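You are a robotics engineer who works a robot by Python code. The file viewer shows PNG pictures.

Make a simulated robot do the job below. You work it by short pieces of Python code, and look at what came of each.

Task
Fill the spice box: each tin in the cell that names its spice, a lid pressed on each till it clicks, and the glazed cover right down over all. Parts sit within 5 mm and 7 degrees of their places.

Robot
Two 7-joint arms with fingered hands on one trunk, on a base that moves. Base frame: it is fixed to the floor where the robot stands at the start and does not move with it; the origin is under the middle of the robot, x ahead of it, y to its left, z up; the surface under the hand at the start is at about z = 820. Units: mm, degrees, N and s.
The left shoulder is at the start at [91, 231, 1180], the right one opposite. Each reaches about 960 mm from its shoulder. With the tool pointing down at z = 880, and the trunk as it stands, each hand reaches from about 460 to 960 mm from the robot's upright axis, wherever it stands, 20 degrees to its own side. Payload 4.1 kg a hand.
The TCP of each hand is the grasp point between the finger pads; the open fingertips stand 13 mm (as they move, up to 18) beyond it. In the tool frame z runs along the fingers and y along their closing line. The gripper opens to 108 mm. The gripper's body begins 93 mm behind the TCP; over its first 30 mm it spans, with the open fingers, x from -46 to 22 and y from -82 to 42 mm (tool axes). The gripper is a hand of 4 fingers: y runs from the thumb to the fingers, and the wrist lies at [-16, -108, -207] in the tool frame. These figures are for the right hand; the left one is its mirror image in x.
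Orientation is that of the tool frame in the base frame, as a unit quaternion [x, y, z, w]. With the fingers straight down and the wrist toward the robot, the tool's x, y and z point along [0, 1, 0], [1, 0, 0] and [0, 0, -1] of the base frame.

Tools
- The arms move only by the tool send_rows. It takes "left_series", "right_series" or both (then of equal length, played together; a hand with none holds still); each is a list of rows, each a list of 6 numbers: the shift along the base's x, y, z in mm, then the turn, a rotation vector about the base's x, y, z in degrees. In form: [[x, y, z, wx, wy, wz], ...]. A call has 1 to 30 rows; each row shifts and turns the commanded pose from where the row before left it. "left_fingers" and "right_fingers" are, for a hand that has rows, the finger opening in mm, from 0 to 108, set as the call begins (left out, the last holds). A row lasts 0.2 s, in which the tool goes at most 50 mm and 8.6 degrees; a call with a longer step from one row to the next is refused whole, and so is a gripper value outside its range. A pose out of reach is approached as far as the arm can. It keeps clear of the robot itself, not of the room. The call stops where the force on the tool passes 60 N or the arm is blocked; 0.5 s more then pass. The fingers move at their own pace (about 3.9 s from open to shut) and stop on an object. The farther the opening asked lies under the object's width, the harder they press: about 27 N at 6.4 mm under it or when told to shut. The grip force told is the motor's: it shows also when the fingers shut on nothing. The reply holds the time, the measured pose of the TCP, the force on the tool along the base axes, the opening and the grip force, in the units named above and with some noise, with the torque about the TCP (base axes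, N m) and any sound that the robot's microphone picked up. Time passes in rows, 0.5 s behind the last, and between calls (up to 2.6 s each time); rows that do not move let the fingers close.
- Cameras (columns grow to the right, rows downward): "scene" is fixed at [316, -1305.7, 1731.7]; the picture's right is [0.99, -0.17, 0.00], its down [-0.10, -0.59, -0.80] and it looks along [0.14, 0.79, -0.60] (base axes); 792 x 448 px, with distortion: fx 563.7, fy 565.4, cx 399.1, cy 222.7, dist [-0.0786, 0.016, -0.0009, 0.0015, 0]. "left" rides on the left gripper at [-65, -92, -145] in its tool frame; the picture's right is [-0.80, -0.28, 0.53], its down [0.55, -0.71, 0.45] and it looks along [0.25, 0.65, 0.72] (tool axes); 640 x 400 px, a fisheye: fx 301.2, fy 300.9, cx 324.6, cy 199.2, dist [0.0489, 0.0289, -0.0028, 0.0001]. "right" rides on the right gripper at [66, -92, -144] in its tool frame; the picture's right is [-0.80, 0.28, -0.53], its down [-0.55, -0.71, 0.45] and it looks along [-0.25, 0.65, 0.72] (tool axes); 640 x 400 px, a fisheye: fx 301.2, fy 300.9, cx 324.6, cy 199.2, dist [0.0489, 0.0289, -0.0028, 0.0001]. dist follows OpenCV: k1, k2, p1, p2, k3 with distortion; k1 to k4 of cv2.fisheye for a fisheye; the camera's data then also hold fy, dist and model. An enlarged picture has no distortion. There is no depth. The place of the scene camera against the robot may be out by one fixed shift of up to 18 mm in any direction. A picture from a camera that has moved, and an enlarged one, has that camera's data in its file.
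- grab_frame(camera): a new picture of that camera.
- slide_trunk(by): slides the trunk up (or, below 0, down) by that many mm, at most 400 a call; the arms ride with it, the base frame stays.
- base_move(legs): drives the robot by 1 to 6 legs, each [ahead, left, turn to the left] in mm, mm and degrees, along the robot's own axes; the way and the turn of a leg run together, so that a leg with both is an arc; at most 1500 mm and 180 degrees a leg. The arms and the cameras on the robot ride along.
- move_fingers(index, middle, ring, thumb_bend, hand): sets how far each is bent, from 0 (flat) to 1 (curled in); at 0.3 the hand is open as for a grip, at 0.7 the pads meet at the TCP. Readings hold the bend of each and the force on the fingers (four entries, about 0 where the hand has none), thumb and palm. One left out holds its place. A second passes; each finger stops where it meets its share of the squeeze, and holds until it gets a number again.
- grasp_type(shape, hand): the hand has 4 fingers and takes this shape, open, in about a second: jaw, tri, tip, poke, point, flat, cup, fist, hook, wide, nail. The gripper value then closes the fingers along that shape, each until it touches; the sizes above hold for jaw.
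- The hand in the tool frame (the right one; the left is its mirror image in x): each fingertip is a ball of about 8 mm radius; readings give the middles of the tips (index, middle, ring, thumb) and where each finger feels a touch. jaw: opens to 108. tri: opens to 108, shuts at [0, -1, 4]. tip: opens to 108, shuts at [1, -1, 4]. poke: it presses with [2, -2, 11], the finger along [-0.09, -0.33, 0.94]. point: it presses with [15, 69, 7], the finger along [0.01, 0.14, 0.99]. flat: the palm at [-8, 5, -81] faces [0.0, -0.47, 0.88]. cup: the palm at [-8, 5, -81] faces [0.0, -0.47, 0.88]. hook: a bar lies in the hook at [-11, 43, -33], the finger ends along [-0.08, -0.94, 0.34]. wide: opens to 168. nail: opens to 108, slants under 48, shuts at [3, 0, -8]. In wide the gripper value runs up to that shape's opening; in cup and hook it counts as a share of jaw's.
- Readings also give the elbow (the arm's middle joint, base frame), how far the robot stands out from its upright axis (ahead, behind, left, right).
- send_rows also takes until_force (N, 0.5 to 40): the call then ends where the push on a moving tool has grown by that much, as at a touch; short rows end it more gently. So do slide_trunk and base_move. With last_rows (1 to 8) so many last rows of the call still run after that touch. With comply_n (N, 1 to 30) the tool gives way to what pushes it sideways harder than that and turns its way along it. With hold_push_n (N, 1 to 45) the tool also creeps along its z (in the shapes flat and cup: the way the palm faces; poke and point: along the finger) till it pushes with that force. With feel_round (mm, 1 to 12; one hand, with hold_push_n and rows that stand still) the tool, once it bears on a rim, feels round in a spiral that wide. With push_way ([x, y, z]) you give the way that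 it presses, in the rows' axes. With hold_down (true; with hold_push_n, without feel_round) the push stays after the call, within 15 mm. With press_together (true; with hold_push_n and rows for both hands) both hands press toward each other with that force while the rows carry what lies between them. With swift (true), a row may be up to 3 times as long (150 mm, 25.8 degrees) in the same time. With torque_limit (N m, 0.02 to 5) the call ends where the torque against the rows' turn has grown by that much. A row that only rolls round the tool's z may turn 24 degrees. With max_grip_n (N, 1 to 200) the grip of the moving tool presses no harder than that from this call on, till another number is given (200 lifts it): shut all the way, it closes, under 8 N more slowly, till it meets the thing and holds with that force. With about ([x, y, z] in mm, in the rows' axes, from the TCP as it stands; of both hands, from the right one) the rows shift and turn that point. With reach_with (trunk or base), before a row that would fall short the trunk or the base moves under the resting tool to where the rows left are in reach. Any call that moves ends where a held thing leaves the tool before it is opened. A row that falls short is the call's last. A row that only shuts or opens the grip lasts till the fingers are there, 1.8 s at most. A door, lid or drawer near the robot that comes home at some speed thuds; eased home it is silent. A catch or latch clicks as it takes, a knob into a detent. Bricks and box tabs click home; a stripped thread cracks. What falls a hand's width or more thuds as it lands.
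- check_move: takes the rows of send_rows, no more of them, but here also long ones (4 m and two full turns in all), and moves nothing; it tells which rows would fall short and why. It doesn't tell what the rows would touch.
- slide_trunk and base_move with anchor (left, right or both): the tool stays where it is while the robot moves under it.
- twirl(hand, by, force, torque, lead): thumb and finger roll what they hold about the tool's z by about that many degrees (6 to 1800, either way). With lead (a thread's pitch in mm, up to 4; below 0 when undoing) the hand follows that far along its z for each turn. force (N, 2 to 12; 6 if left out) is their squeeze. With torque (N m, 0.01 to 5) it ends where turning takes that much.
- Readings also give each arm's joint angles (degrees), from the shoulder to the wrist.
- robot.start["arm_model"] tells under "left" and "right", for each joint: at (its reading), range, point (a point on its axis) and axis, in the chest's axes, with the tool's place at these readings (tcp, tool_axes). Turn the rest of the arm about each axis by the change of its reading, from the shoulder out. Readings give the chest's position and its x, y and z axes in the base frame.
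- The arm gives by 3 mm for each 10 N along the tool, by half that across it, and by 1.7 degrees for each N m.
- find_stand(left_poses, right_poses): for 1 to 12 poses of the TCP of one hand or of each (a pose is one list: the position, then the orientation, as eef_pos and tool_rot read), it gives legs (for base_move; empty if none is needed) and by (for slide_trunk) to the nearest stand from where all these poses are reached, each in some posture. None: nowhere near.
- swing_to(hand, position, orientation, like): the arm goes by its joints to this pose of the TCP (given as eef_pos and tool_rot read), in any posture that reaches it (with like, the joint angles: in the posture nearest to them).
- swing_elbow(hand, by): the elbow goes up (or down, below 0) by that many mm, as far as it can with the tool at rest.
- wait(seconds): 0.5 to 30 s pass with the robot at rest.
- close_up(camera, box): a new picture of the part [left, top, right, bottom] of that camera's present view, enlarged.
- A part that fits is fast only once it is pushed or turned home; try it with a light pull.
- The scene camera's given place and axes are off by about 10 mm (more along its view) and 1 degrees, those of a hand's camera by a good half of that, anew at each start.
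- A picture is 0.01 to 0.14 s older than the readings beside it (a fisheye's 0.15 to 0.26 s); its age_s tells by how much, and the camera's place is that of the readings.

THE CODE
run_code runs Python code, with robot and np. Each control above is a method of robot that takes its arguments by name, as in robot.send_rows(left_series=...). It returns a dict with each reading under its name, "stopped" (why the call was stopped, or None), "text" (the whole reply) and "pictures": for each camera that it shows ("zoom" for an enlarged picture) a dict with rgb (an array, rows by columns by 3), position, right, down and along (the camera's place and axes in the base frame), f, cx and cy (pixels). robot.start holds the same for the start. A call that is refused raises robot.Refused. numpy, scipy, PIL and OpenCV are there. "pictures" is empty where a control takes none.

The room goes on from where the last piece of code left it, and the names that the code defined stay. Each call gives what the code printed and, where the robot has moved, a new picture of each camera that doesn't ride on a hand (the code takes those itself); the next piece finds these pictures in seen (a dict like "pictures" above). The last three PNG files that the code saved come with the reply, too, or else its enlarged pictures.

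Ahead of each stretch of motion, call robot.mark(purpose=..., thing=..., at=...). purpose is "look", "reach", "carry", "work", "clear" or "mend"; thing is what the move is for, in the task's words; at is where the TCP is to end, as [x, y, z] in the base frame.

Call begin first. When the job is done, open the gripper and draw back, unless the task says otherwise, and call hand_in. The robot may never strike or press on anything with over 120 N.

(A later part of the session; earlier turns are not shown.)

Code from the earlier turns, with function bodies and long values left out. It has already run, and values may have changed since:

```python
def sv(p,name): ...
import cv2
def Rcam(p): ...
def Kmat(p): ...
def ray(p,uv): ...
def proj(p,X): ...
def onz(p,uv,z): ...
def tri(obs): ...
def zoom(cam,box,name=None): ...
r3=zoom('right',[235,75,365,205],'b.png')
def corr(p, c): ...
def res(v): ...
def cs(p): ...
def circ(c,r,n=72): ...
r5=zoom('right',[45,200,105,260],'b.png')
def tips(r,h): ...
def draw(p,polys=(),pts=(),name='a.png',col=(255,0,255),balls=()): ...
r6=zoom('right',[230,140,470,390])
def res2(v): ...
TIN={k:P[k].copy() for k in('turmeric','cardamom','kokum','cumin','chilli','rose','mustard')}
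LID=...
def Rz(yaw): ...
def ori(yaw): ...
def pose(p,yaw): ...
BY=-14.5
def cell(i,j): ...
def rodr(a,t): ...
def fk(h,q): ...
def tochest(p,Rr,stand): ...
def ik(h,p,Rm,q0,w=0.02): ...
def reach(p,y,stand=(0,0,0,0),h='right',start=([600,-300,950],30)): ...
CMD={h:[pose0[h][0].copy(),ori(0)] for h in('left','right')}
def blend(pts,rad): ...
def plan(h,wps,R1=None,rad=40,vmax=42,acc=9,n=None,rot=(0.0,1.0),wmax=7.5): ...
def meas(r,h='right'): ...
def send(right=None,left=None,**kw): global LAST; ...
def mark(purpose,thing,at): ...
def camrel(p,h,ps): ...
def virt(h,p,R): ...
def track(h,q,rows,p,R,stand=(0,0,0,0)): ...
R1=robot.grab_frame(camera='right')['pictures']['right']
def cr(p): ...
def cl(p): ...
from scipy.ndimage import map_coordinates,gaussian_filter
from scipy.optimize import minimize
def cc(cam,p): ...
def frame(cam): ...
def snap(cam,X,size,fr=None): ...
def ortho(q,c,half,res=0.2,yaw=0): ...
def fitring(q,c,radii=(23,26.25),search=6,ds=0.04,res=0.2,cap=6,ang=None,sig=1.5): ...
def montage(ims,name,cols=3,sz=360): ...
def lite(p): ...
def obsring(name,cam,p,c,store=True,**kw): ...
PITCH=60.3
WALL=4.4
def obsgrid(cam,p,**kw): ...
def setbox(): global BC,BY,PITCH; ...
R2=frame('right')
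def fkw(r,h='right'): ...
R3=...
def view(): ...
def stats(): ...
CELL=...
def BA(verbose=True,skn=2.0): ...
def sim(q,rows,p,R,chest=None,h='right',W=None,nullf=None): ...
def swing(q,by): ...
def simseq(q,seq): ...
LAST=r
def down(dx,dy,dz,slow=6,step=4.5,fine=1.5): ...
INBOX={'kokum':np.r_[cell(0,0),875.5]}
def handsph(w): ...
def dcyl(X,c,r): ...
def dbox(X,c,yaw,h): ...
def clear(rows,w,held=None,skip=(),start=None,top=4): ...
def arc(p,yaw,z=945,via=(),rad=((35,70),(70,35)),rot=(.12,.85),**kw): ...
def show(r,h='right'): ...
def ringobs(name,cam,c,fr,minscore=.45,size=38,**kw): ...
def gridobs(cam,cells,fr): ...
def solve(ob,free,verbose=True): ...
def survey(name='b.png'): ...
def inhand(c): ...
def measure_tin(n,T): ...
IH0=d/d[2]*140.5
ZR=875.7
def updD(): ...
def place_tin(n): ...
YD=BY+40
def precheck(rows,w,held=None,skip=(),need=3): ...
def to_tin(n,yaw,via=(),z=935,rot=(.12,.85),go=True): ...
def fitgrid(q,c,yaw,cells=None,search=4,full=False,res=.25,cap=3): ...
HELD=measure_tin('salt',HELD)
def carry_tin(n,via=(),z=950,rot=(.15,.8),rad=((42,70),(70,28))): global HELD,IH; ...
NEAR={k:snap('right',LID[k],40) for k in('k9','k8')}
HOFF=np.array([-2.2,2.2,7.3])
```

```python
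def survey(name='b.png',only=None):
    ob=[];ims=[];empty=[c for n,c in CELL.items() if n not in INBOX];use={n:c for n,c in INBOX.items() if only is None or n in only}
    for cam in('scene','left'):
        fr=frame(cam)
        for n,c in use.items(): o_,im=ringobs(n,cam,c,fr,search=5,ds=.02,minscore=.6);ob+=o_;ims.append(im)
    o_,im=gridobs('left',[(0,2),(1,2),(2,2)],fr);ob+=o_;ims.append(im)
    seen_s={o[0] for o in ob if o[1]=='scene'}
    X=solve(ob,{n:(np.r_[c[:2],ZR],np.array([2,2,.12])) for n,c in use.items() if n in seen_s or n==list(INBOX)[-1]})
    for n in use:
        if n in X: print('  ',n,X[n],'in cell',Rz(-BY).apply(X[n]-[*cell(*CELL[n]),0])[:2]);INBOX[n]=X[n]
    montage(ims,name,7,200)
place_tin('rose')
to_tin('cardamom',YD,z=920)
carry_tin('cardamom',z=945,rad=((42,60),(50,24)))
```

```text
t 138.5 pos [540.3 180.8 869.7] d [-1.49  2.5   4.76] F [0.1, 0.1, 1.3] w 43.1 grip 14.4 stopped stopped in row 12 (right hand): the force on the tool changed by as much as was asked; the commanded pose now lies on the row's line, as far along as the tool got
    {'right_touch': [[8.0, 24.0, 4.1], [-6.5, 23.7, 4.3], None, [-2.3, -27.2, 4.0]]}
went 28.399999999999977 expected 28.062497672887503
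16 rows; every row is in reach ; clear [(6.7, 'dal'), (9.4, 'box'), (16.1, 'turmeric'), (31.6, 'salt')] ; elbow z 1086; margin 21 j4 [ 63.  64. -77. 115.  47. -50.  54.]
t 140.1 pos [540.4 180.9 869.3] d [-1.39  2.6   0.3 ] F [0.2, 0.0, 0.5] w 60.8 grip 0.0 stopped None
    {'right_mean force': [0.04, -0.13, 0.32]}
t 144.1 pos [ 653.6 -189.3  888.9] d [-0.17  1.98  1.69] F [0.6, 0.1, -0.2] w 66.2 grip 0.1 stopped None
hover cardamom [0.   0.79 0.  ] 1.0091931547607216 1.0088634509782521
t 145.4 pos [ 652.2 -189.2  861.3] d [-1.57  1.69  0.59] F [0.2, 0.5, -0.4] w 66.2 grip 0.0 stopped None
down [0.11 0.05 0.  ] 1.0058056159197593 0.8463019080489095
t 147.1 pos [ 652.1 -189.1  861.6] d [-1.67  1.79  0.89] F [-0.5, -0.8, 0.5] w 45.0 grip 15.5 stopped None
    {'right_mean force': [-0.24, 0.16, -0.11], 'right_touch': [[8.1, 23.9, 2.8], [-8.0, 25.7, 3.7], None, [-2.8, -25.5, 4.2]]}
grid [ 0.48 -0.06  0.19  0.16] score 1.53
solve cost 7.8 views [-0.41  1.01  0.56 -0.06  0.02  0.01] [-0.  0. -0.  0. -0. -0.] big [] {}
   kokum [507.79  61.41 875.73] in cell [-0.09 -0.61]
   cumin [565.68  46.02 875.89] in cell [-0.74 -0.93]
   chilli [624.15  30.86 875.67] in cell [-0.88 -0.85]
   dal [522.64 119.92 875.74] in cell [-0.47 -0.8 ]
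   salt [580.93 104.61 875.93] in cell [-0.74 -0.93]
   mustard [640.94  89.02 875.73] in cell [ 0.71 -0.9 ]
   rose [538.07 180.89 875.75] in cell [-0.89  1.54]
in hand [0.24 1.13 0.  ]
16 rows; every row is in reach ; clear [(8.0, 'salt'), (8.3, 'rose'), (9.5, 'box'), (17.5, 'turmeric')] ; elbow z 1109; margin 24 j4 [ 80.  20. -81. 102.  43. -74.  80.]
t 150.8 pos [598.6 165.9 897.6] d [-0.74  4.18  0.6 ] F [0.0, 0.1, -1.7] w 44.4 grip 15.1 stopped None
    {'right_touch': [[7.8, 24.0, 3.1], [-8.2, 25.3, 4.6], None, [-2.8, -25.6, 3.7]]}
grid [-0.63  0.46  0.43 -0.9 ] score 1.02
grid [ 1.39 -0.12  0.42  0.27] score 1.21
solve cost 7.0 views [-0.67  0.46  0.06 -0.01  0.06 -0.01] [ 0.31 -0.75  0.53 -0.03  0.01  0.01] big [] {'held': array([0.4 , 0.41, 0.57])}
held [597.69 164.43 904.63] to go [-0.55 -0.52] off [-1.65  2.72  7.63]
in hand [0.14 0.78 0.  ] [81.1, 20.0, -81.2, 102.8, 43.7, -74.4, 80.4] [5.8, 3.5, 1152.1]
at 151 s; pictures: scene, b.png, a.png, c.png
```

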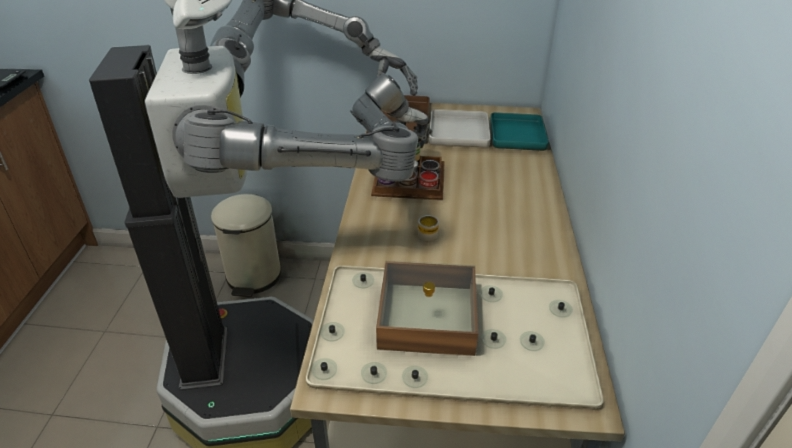

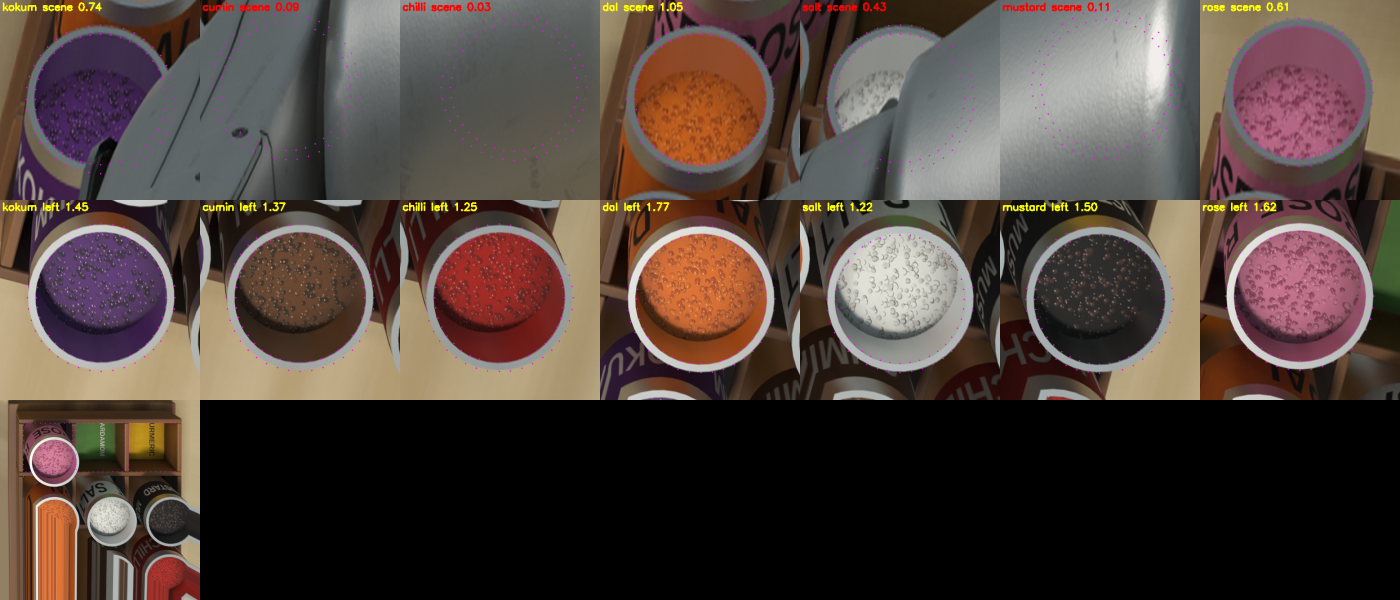

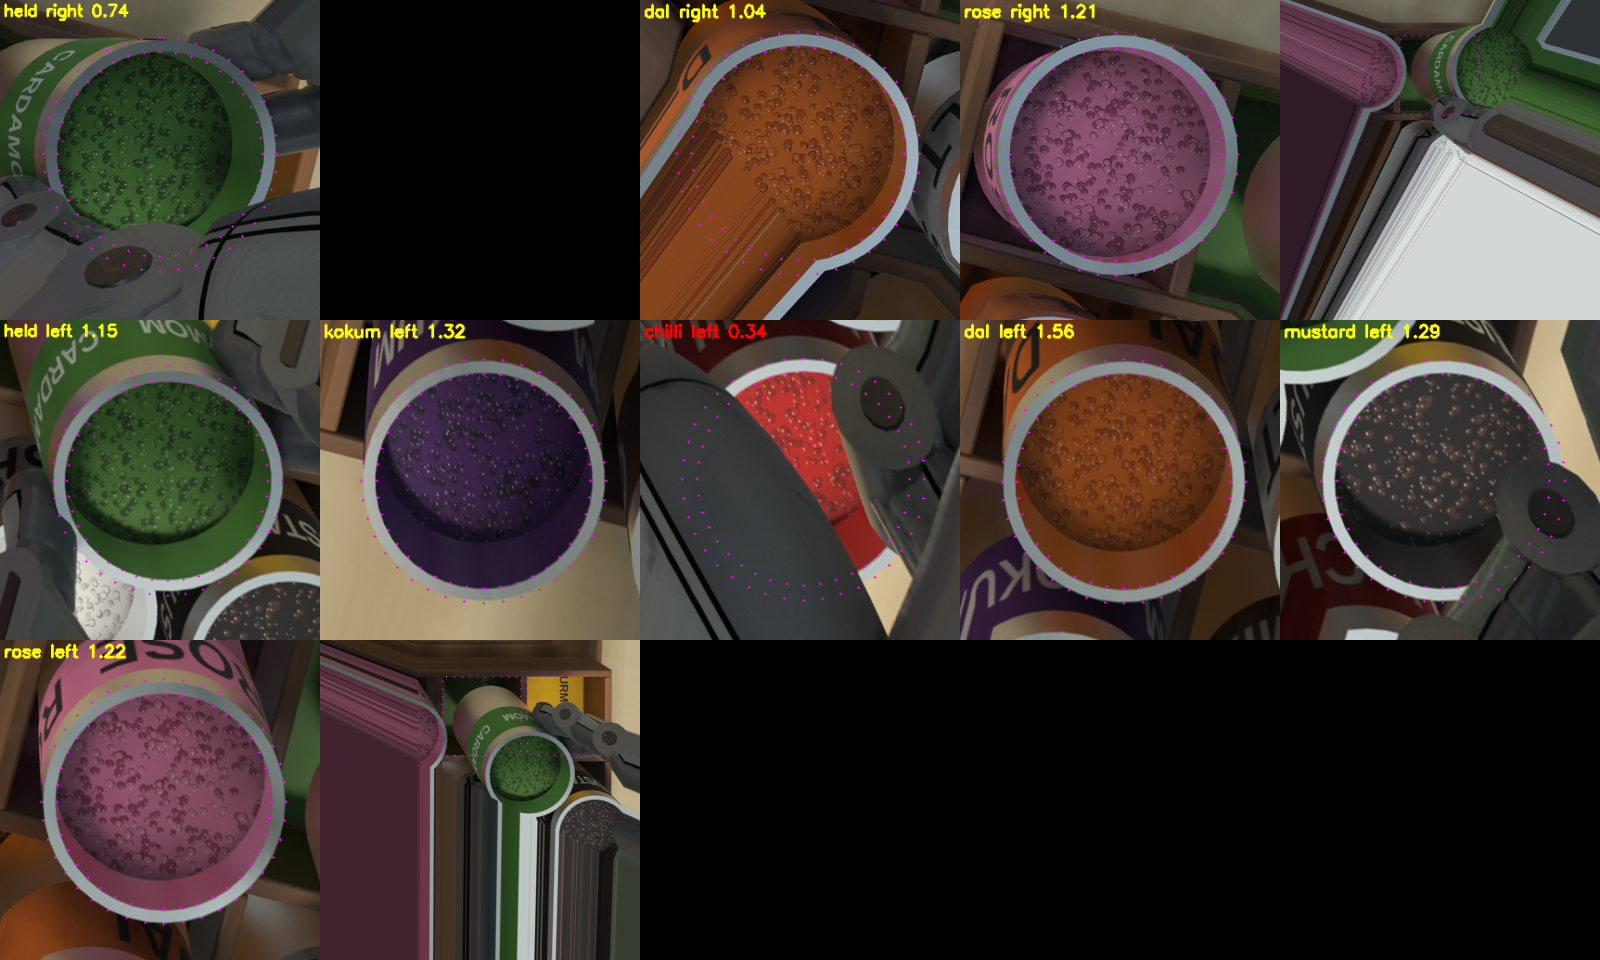

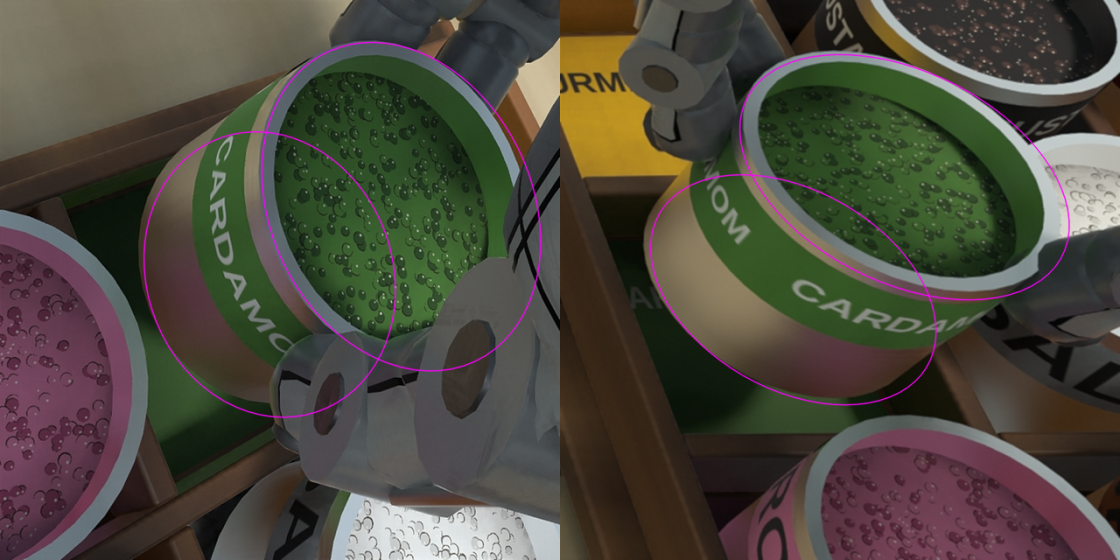

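```python
HELD=HELD+[.2,.7,0]
place_tin('cardamom')
to_tin('turmeric',YD,z=920)
carry_tin('turmeric',z=945,rad=((42,60),(50,24)))
```

```text
t 153.6 pos [595.5 165.2 869.4] d [-3.49  4.5   5.33] F [-0.9, -1.2, 1.4] w 44.5 grip 15.0 stopped stopped in row 12 (right hand): the force on the tool changed by as much as was asked; the commanded pose now lies on the row's line, as far along as the tool got
    {'right_touch': [[7.8, 24.2, 2.4], [-9.2, 24.7, 3.8], None, [-3.6, -26.2, 4.0]]}
went 28.200000000000045 expected 28.929475682627412
15 rows; every row is in reach ; clear [(5.2, 'dal'), (5.3, 'salt'), (8.9, 'rose'), (9.1, 'box')] ; elbow z 1096; margin 12 j4 [ 60.  67. -79. 129.  38. -55.  65.]
t 155.1 pos [595.6 165.2 869. ] d [-3.39  4.5   0.3 ] F [-0.7, 0.3, -0.2] w 60.1 grip 0.1 stopped None
    {'right_mean force': [0.18, 0.18, 0.55]}
t 158.4 pos [ 578.3 -166.7  887.3] d [-2.77  5.56  0.08] F [0.9, -0.4, 0.1] w 64.8 grip 0.1 stopped None
hover turmeric [ 1.02 -0.53  0.  ] 1.0012363968397733 1.0510400519597929
t 159.7 pos [ 579.1 -169.3  862.5] d [-2.48  3.23  1.78] F [-1.0, -1.0, 0.2] w 64.8 grip 0.1 stopped None
down [ 0.02 -1.47  0.  ] 0.9957500175034029 0.8718058245216826
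t 161.4 pos [ 579.  -169.4  862.2] d [-2.58  3.13  1.48] F [0.6, 0.2, 0.2] w 44.5 grip 14.7 stopped None
    {'right_mean force': [0.06, 0.17, 0.42], 'right_touch': [[7.4, 23.6, 3.9], [-7.6, 25.0, 4.1], None, [-3.6, -25.9, 4.3]]}
grid [0.55 0.02 0.33 0.  ] score 1.33
solve cost 6.4 views [-0.49  0.97  0.75 -0.06  0.05  0.03] [-0. -0.  0.  0.  0.  0.] big [] {}
   kokum [507.77  61.33 875.74] in cell [-0.09 -0.7 ]
   cumin [565.66  46.09 875.87] in cell [-0.78 -0.86]
   chilli [624.33  30.95 875.69] in cell [-0.74 -0.73]
   dal [522.63 119.81 875.74] in cell [-0.45 -0.9 ]
   salt [580.92 104.62 875.91] in cell [-0.76 -0.92]
   mustard [641.02  89.05 875.71] in cell [ 0.78 -0.85]
   rose [538.1  180.79 875.76] in cell [-0.84  1.45]
   cardamom [597.08 163.34 875.7 ] in cell [ 0.09 -0.57]
in hand [-0.08  1.16  0.  ]
15 rows; every row is in reach ; clear [(7.4, 'cardamom'), (8.0, 'mustard'), (9.5, 'box'), (22.3, 'salt')] ; elbow z 1119; margin 12 j4 [ 81.  21. -81.  94.  47. -67.  73.]
t 165.7 pos [656.2 149.1 896.2] d [-1.74  2.64 -0.8 ] F [-0.3, -0.4, -0.1] w 43.0 grip 15.1 stopped None
    {'right_touch': [[7.1, 23.4, 3.7], [-9.4, 24.8, 5.2], None, [-3.0, -27.0, 3.7]]}
grid [-1.23 -0.12  0.7  -0.9 ] score 1.07
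grid [ 1.08 -0.32  0.06  0.26] score 1.18
solve cost 12.3 views [-0.33  1.19  0.89 -0.04  0.07  0.03] [-0.12 -0.25  1.04  0.   -0.06  0.01] big [('g22', 'left', 0.7)] {'held': array([0.48, 0.41, 0.6 ])}
held [655.85 148.27 902.28] to go [-0.11  0.39] off [-2.09  1.81  5.28]
in hand [-0.02  0.46  0.  ] [81.3, 20.9, -80.3, 94.3, 46.6, -68.3, 72.9] [4.9, 2.1, 1150.6]
at 166 s; pictures: scene, b.png, a.png, c.png
```

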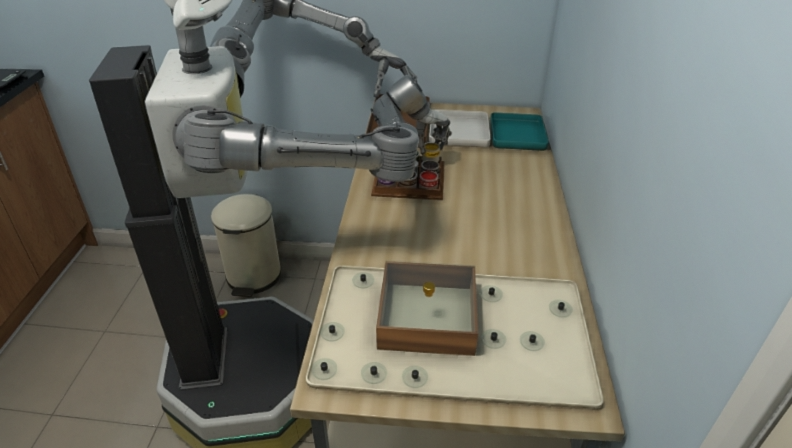

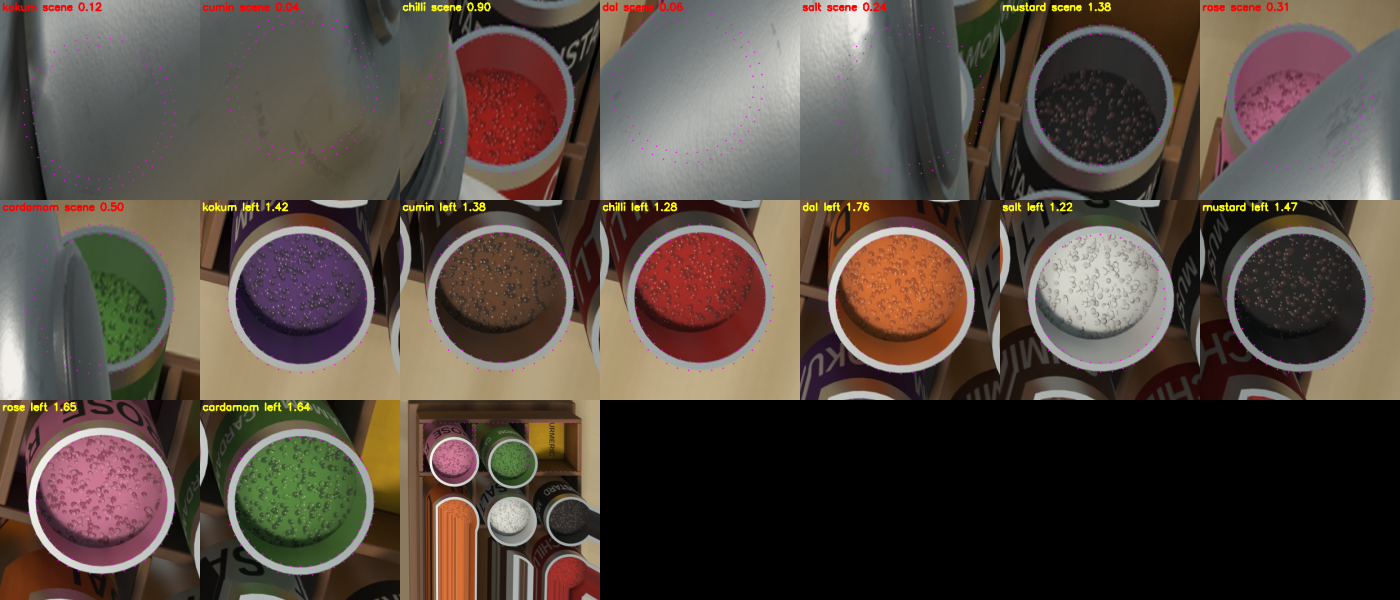

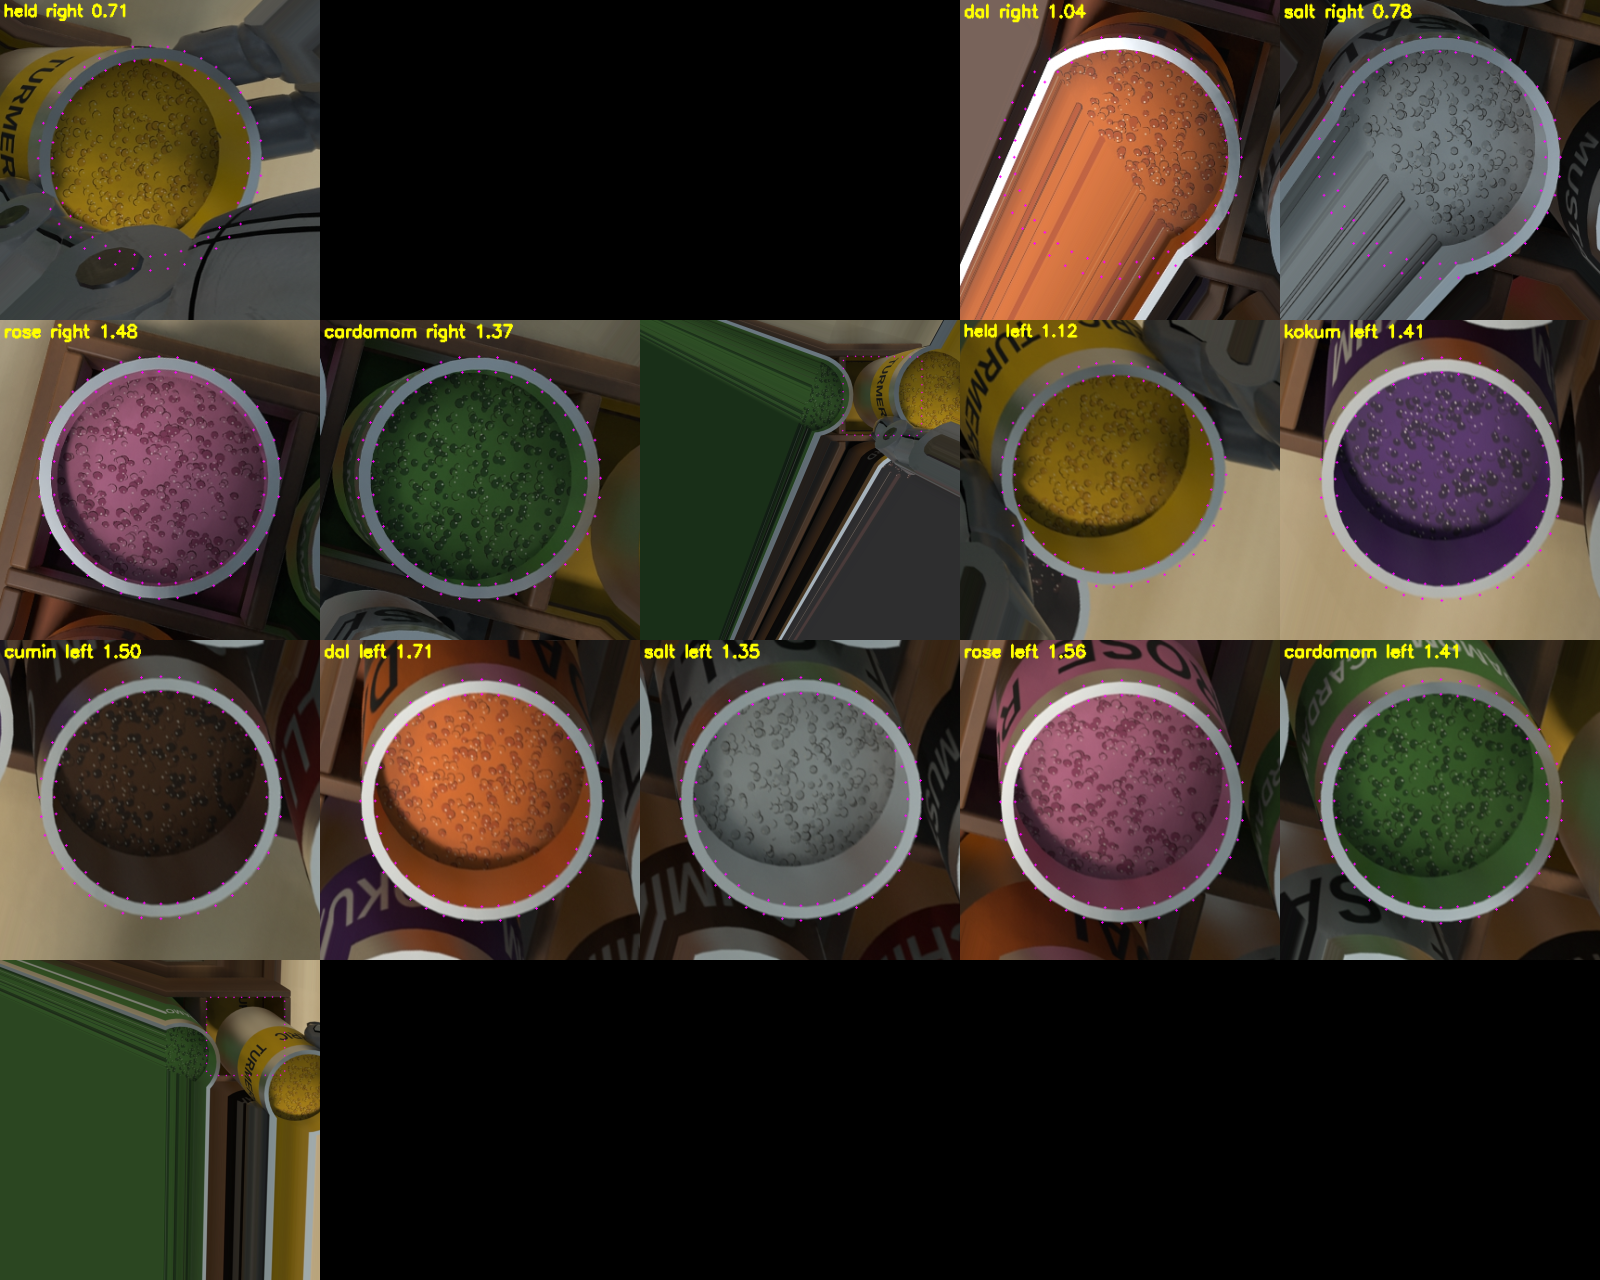

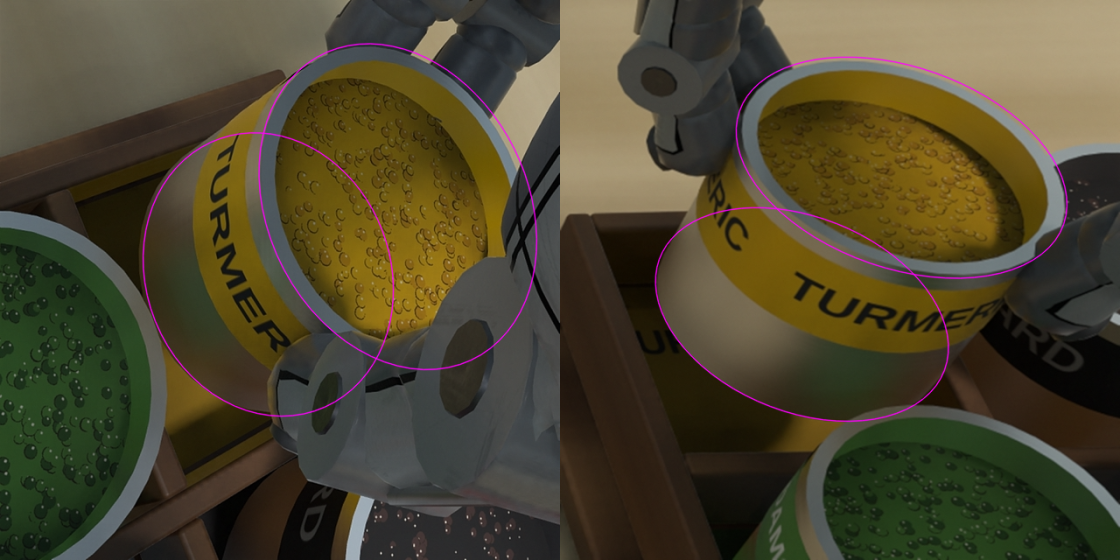

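```python
HELD=HELD+[.2,.4,0]
place_tin('turmeric')
from scipy.spatial import ConvexHull
KR=7.05;KH=14.0
def knobpoly(q,top):
    uv=proj(q,np.r_[circ(top-[0,0,1],KR,40),circ(top,KR-1,40),circ(top-[0,0,KH-.5],KR,40)]);return uv[ConvexHull(uv).vertices]
def fitknob(q,top):
    g=gaussian_filter(q['rgb'].astype(float).mean(2),1);u=proj(q,top-[0,0,6])[0]
    r_=np.linalg.norm(proj(q,top+[KR,0,0])-proj(q,top));x0,y0=int(u[0]),int(u[1]);w=int(2.5*r_)
    sub=g[max(y0-w,0):y0+w,max(x0-w,0):x0+w];thr=(np.percentile(sub,8)+np.percentile(sub,70))/2-15
    n,lab,stt,cen=cv2.connectedComponentsWithStats((g<thr).astype(np.uint8));k=lab[y0,x0];X=top.copy()
    for it in range(4):
        M=cv2.moments(knobpoly(q,X).astype(np.float32));c=np.array([M['m10'],M['m01']])/M['m00']
        X=X+onz(q,cen[k],top[2])[0]-onz(q,c,top[2])[0]
    return X,stt[k,4]/M['m00']
fr=frame('scene');ims=[]
for k in LID:
    q=cs(snap('scene',LID[k]-[0,0,10],36,fr));X,a=fitknob(q,np.r_[LID[k][:2],846.5]);print(k,X,X-LID[k],a)
    if k in('k6','k2','k9'): ims.append(draw(q,polys=[circ(X,KR),circ(X-[0,0,14],26.4),circ(X-[0,0,20],22.8)],name=None));ims.append(q['rgb'])
montage(ims,'a.png',2,792)
montage([NEAR['k9']['rgb'],NEAR['k8']['rgb']],'b.png',2,640)
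```

```text
t 168.7 pos [656.4 149.5 870.5] d [-1.63  2.85  4.08] F [0.6, -0.3, 0.7] w 43.4 grip 15.2 stopped stopped in row 12 (right hand): the force on the tool changed by as much as was asked; the commanded pose now lies on the row's line, as far along as the tool got
    {'right_touch': [[7.3, 24.0, 3.2], [-7.4, 25.2, 3.6], None, [-2.7, -25.9, 3.2]]}
went 25.700000000000045 expected 26.584075730640166
k1 [ 815.15 -492.09  846.5 ] [-0.78 -4.    1.86] 1.145512448026061
k2 [ 718.13 -572.18  846.5 ] [-0.18 -4.33  1.87] 1.2010895875464729
k3 [ 674.93 -420.75  846.5 ] [-0.98 -3.43  1.87] 1.1690116924084408
k4 [ 457.75 -621.09  846.5 ] [ 0.35 -4.83  1.87] 1.2217070433107602
k5 [ 639.68 -552.14  846.5 ] [-0.91 -3.51  1.6 ] 1.164883368493673
k6 [ 379.35 -598.66  846.5 ] [ 0.65 -4.41  1.6 ] 1.206414769448214
k7 [ 283.   -573.11  846.5 ] [ 1.1  -4.45  1.6 ] 1.1869462030657323
k8 [ 306.82 -476.83  846.5 ] [ 1.   -4.53  1.6 ] 1.1884901420829
k9 [ 391.05 -328.59  846.5 ] [ 0.5  -3.68  1.6 ] 1.1892203238050278
at 169 s; pictures: scene, a.png, b.png
```

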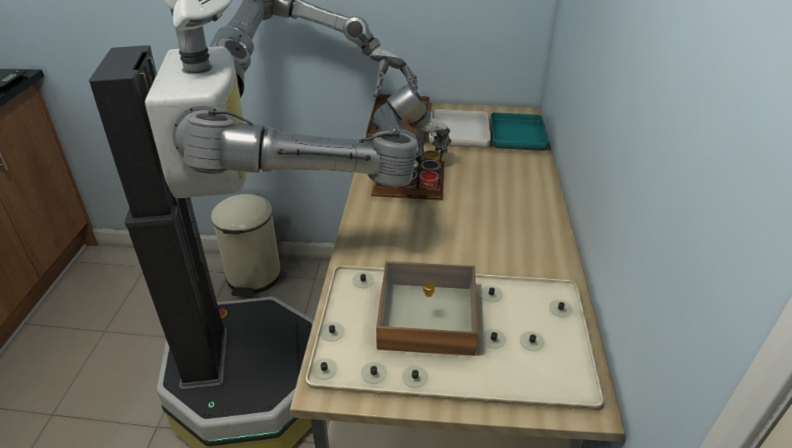

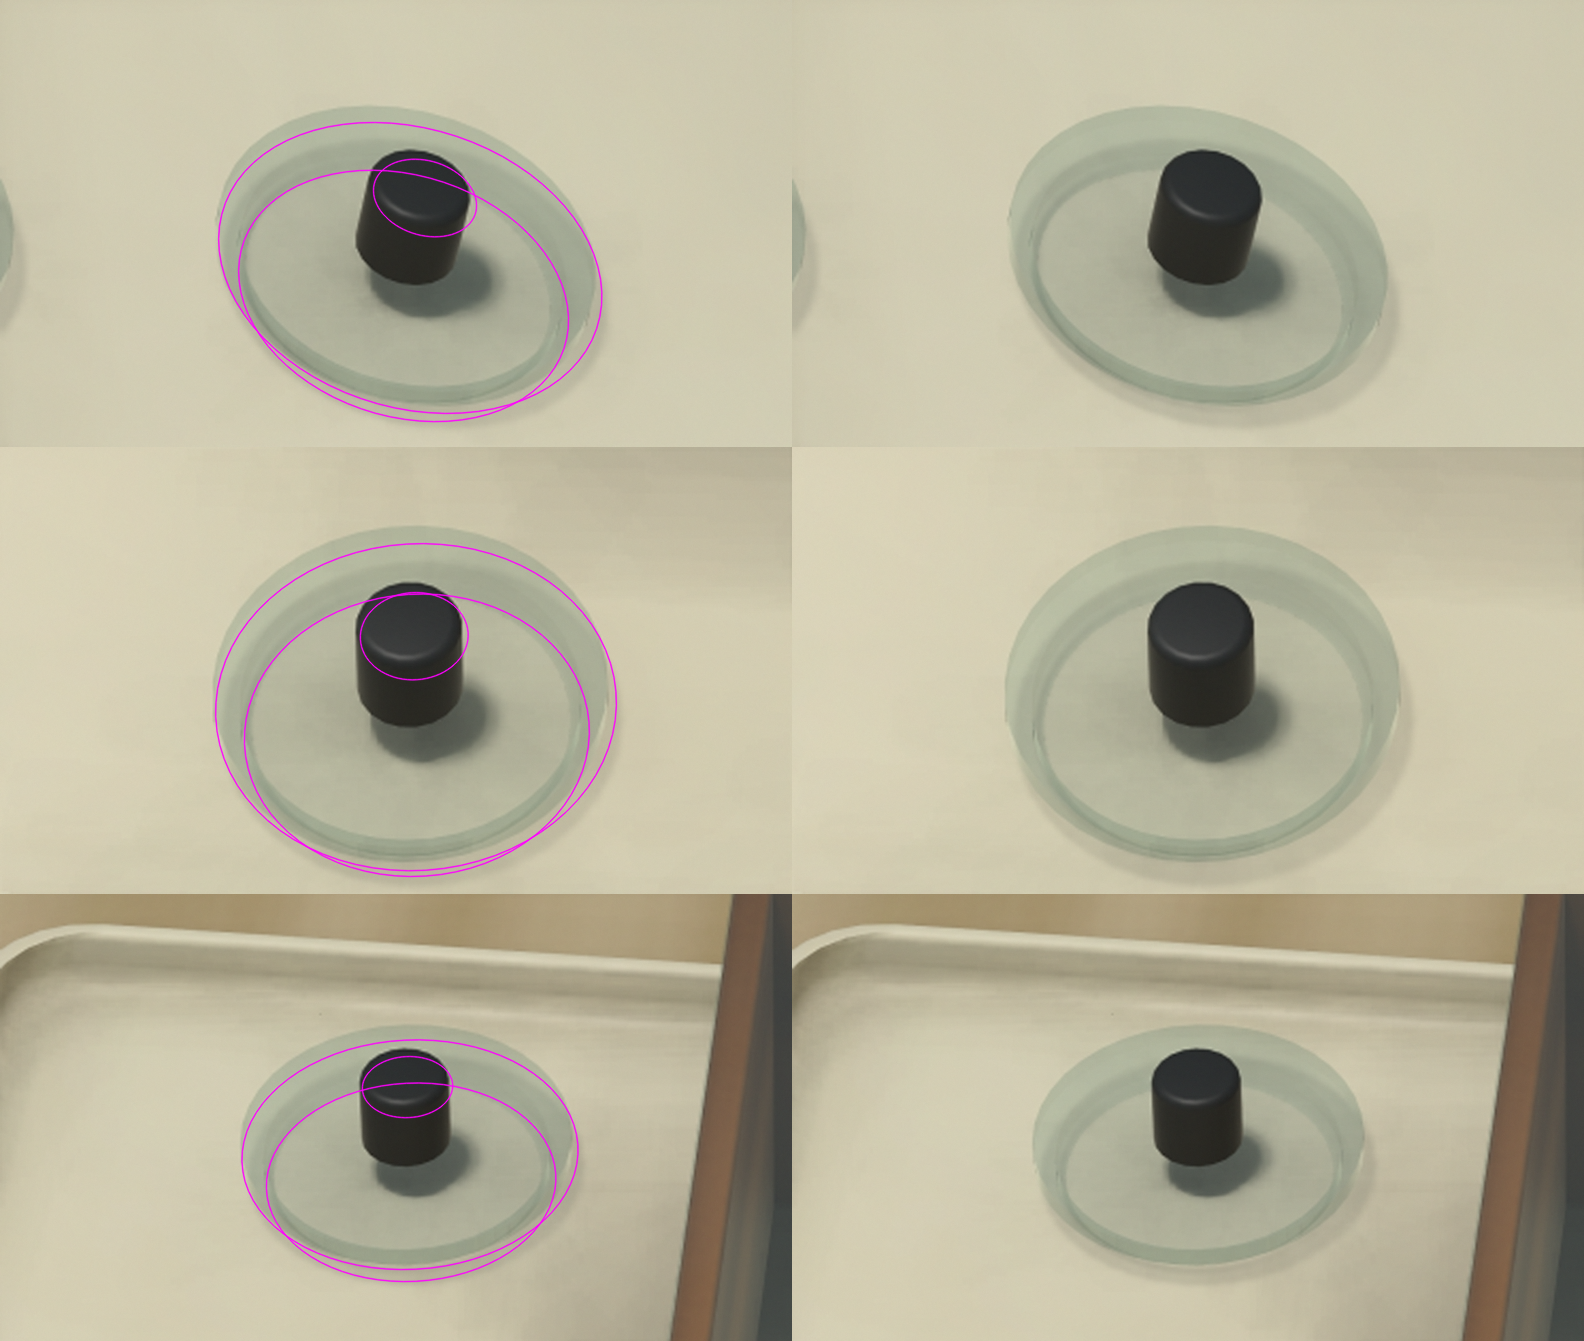

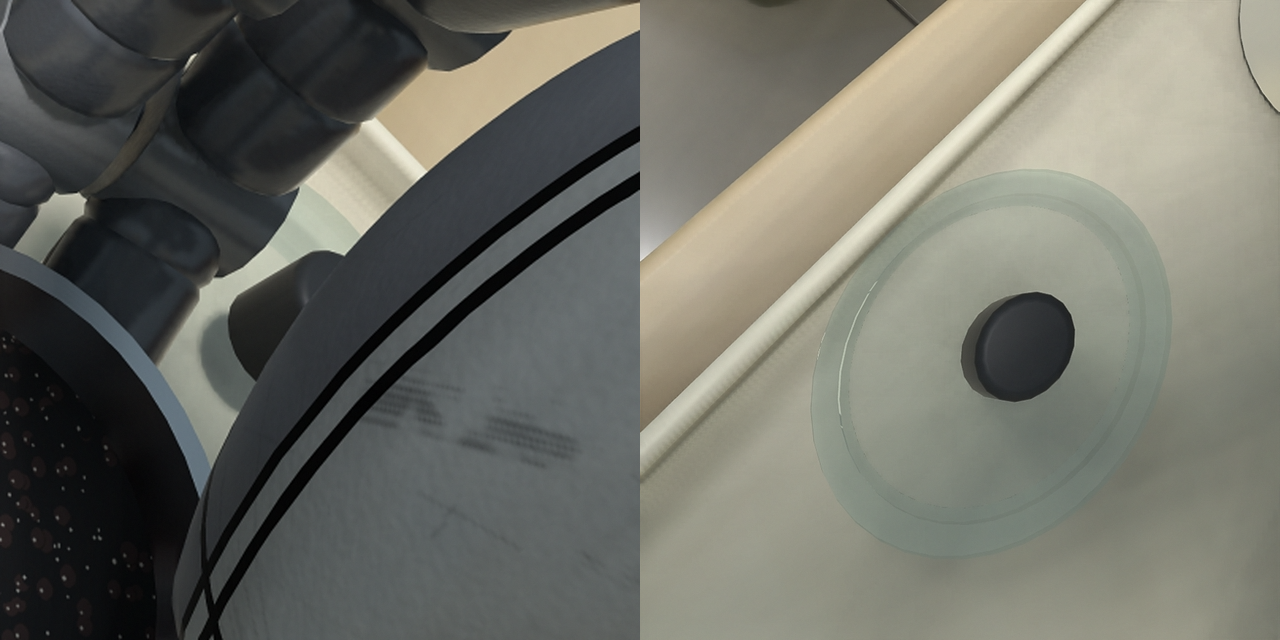

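```python
def fitknob(q,top,search=4,res=.15,withplate=True,cap=5):
    top=np.array(top,float);half=48;im=ortho(q,top,half,res);m=(im.shape[0]-1)/2;g=np.sqrt(im.astype(float).mean(2))*16
    gx=gaussian_filter(g,1.6,order=(0,1));gy=-gaussian_filter(g,1.6,order=(1,0))
    pl=onz(q,knobpoly(q,top),top[2])[:,:2]-top[:2];pl=pl[ConvexHull(pl).vertices];pl=np.r_[pl,pl[:1]]
    s=np.r_[0,np.cumsum(np.linalg.norm(np.diff(pl,axis=0),axis=1))];u=np.linspace(0,s[-1],80,endpoint=False);Pp=np.c_[np.interp(u,s,pl[:,0]),np.interp(u,s,pl[:,1])]
    T=np.roll(Pp,-1,0)-np.roll(Pp,1,0);N=np.c_[T[:,1],-T[:,0]];N/=np.linalg.norm(N,axis=1)[:,None]
    def sc_(v):
        co=[m-(Pp[:,1]+v[1])/res,m+(Pp[:,0]+v[0])/res]
        return np.log1p(np.maximum(map_coordinates(gx,co,order=1)*N[:,0]+map_coordinates(gy,co,order=1)*N[:,1],0)/cap).mean()
    gg=np.arange(-search,search+.01,.3);v=np.array(max(((a,b) for a in gg for b in gg),key=sc_))
    o=minimize(lambda w:-sc_(w),v,method='Nelder-Mead',options=dict(xatol=.01,fatol=1e-5,initial_simplex=v+np.r_[[[0,0]],np.eye(2)*.2]));v=o.x
    for a in Pp[::2]+v: cv2.circle(im,(int(round(m+a[0]/res)),int(round(m-a[1]/res))),1,(255,0,255),-1)
    return top+[*v,0],-o.fun,im
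ZK=846.0;ims=[];fr=frame('scene');KS={}
for k in LID:
    q=cs(snap('scene',LID[k]-[0,0,10],36,fr));X,a,im=fitknob(q,np.r_[LID[k][:2],ZK]);print(k,X,round(a,2));LID[k]=X;ims.append(im);KS[k]=(lite(q),proj(q,X)[0])
for k,p in(('k8',NEAR['k8']),('k9',r5),('k1',r3),('k2',r3),('k4',r6),('k6',r6),('k3',R1),('k3',R2),('k3',R3)):
    q=cr(p);X,a,im=fitknob(q,LID[k]);ims.append(im);print(k,X-LID[k],tri([KS[k],(q,proj(q,X)[0])]))
montage(ims,'a.png',6,260)
LIDS=dict(LID);D=np.array([-1.6,2.6,.7])
tg=np.r_[LID['k2'][:2]-ori(YD).apply([0,1.5,0])[:2],ZK+42]-D
rows=arc(tg,YD,z=925,rad=((30,70),(70,30)))
precheck(rows,60,skip=('turmeric',))
mark('clear','turmeric tin',CMD['right'][0]);send(np.zeros((1,6)),right_fingers=60)
mark('reach','lid',np.r_[tg[:2],ZK]);r=send(rows);view()
X,a,im=fitknob(cr(snap('right',LID['k2']-[0,0,10],36)),LID['k2']);print(X-LID['k2'],a);montage([im],'c.png')
survey()
```

```text
k1 [ 816.16 -489.26  846.  ] 1.22
k2 [ 718.75 -569.04  846.  ] 1.24
k3 [ 675.73 -417.51  846.  ] 1.25
k4 [ 457.57 -617.91  846.  ] 1.25
k5 [ 640.41 -549.27  846.  ] 1.23
k6 [ 379.   -595.55  846.  ] 1.25
k7 [ 282.48 -570.11  846.  ] 1.31
k8 [ 306.38 -473.57  846.  ] 1.28
k9 [ 390.9  -324.94  846.  ] 1.27
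k8 [0.41 0.4  0.  ] (array([ 306.61, -473.2 ,  845.7 ]), array([0.24, 0.24]))
k9 [ 1.48 -1.05  0.  ] (array([ 391.32, -326.94,  848.07]), array([0.64, 0.64]))
k1 [ 1.42 -0.08  0.  ] (array([ 816.14, -489.46,  846.67]), array([0.38, 0.38]))
k2 [1.33 0.07 0.  ] (array([ 719.  , -568.97,  846.42]), array([0.47, 0.47]))
k4 [1.32 0.47 0.  ] (array([ 458.25, -617.54,  845.85]), array([0.66, 0.66]))
k6 [1.48 0.45 0.  ] (array([ 379.77, -595.21,  845.74]), array([0.75, 0.75]))
k3 [-0.51  1.03  0.  ] (array([ 675.73, -416.6 ,  845.11]), array([0.37, 0.37]))
k3 [-0.53 -0.34  0.  ] (array([ 675.35, -417.89,  846.38]), array([0.22, 0.22]))
k3 [ 0.22 -0.29  0.  ] (array([ 675.76, -417.85,  846.28]), array([0.16, 0.16]))
24 rows; every row is in reach ; clear [(6.5, 'cardamom'), (7.6, 'salt'), (7.8, 'mustard'), (10.1, 'box')] ; elbow z 1104; margin 31 j4 [ 62.  74. -68.  64. 113. -48. -32.]
t 170.0 pos [656.3 149.6 870.2] d [-1.73  2.95  0.4 ] F [-0.3, 0.4, -0.7] w 60.0 grip 0.0 stopped None
    {'right_mean force': [-0.12, 0.0, 0.49]}
t 175.9 pos [ 717.9 -569.4  889. ] d [-1.09  2.88  1.7 ] F [0.0, -0.4, 0.1] w 59.8 grip 0.0 stopped None
[-1.07  3.9   0.  ] 1.203762706555817
grid [-0.58  1.44  0.33  0.1 ] score 1.21
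solve cost 9.3 views [-0.13  0.05  0.74 -0.12 -0.01  0.03] [ 0. -0. -0.  0. -0.  0.] big [('g22', 'left', 0.6)] {}
   kokum [507.72  61.32 875.73] in cell [-0.14 -0.72]
   cumin [565.72  45.99 875.71] in cell [-0.7  -0.94]
   chilli [624.24  30.88 875.67] in cell [-0.8  -0.82]
   dal [522.62 119.97 875.73] in cell [-0.5  -0.76]
   salt [581.03 104.66 875.72] in cell [-0.66 -0.85]
   mustard [641.04  89.06 875.68] in cell [ 0.79 -0.83]
   rose [538.06 181.1  875.73] in cell [-0.96  1.74]
   cardamom [597.19 163.66 875.72] in cell [ 0.11 -0.24]
   turmeric [656.83 147.53 875.69] in cell [ 1.34 -0.82]
at 176 s; pictures: scene, a.png, c.png, b.png
```

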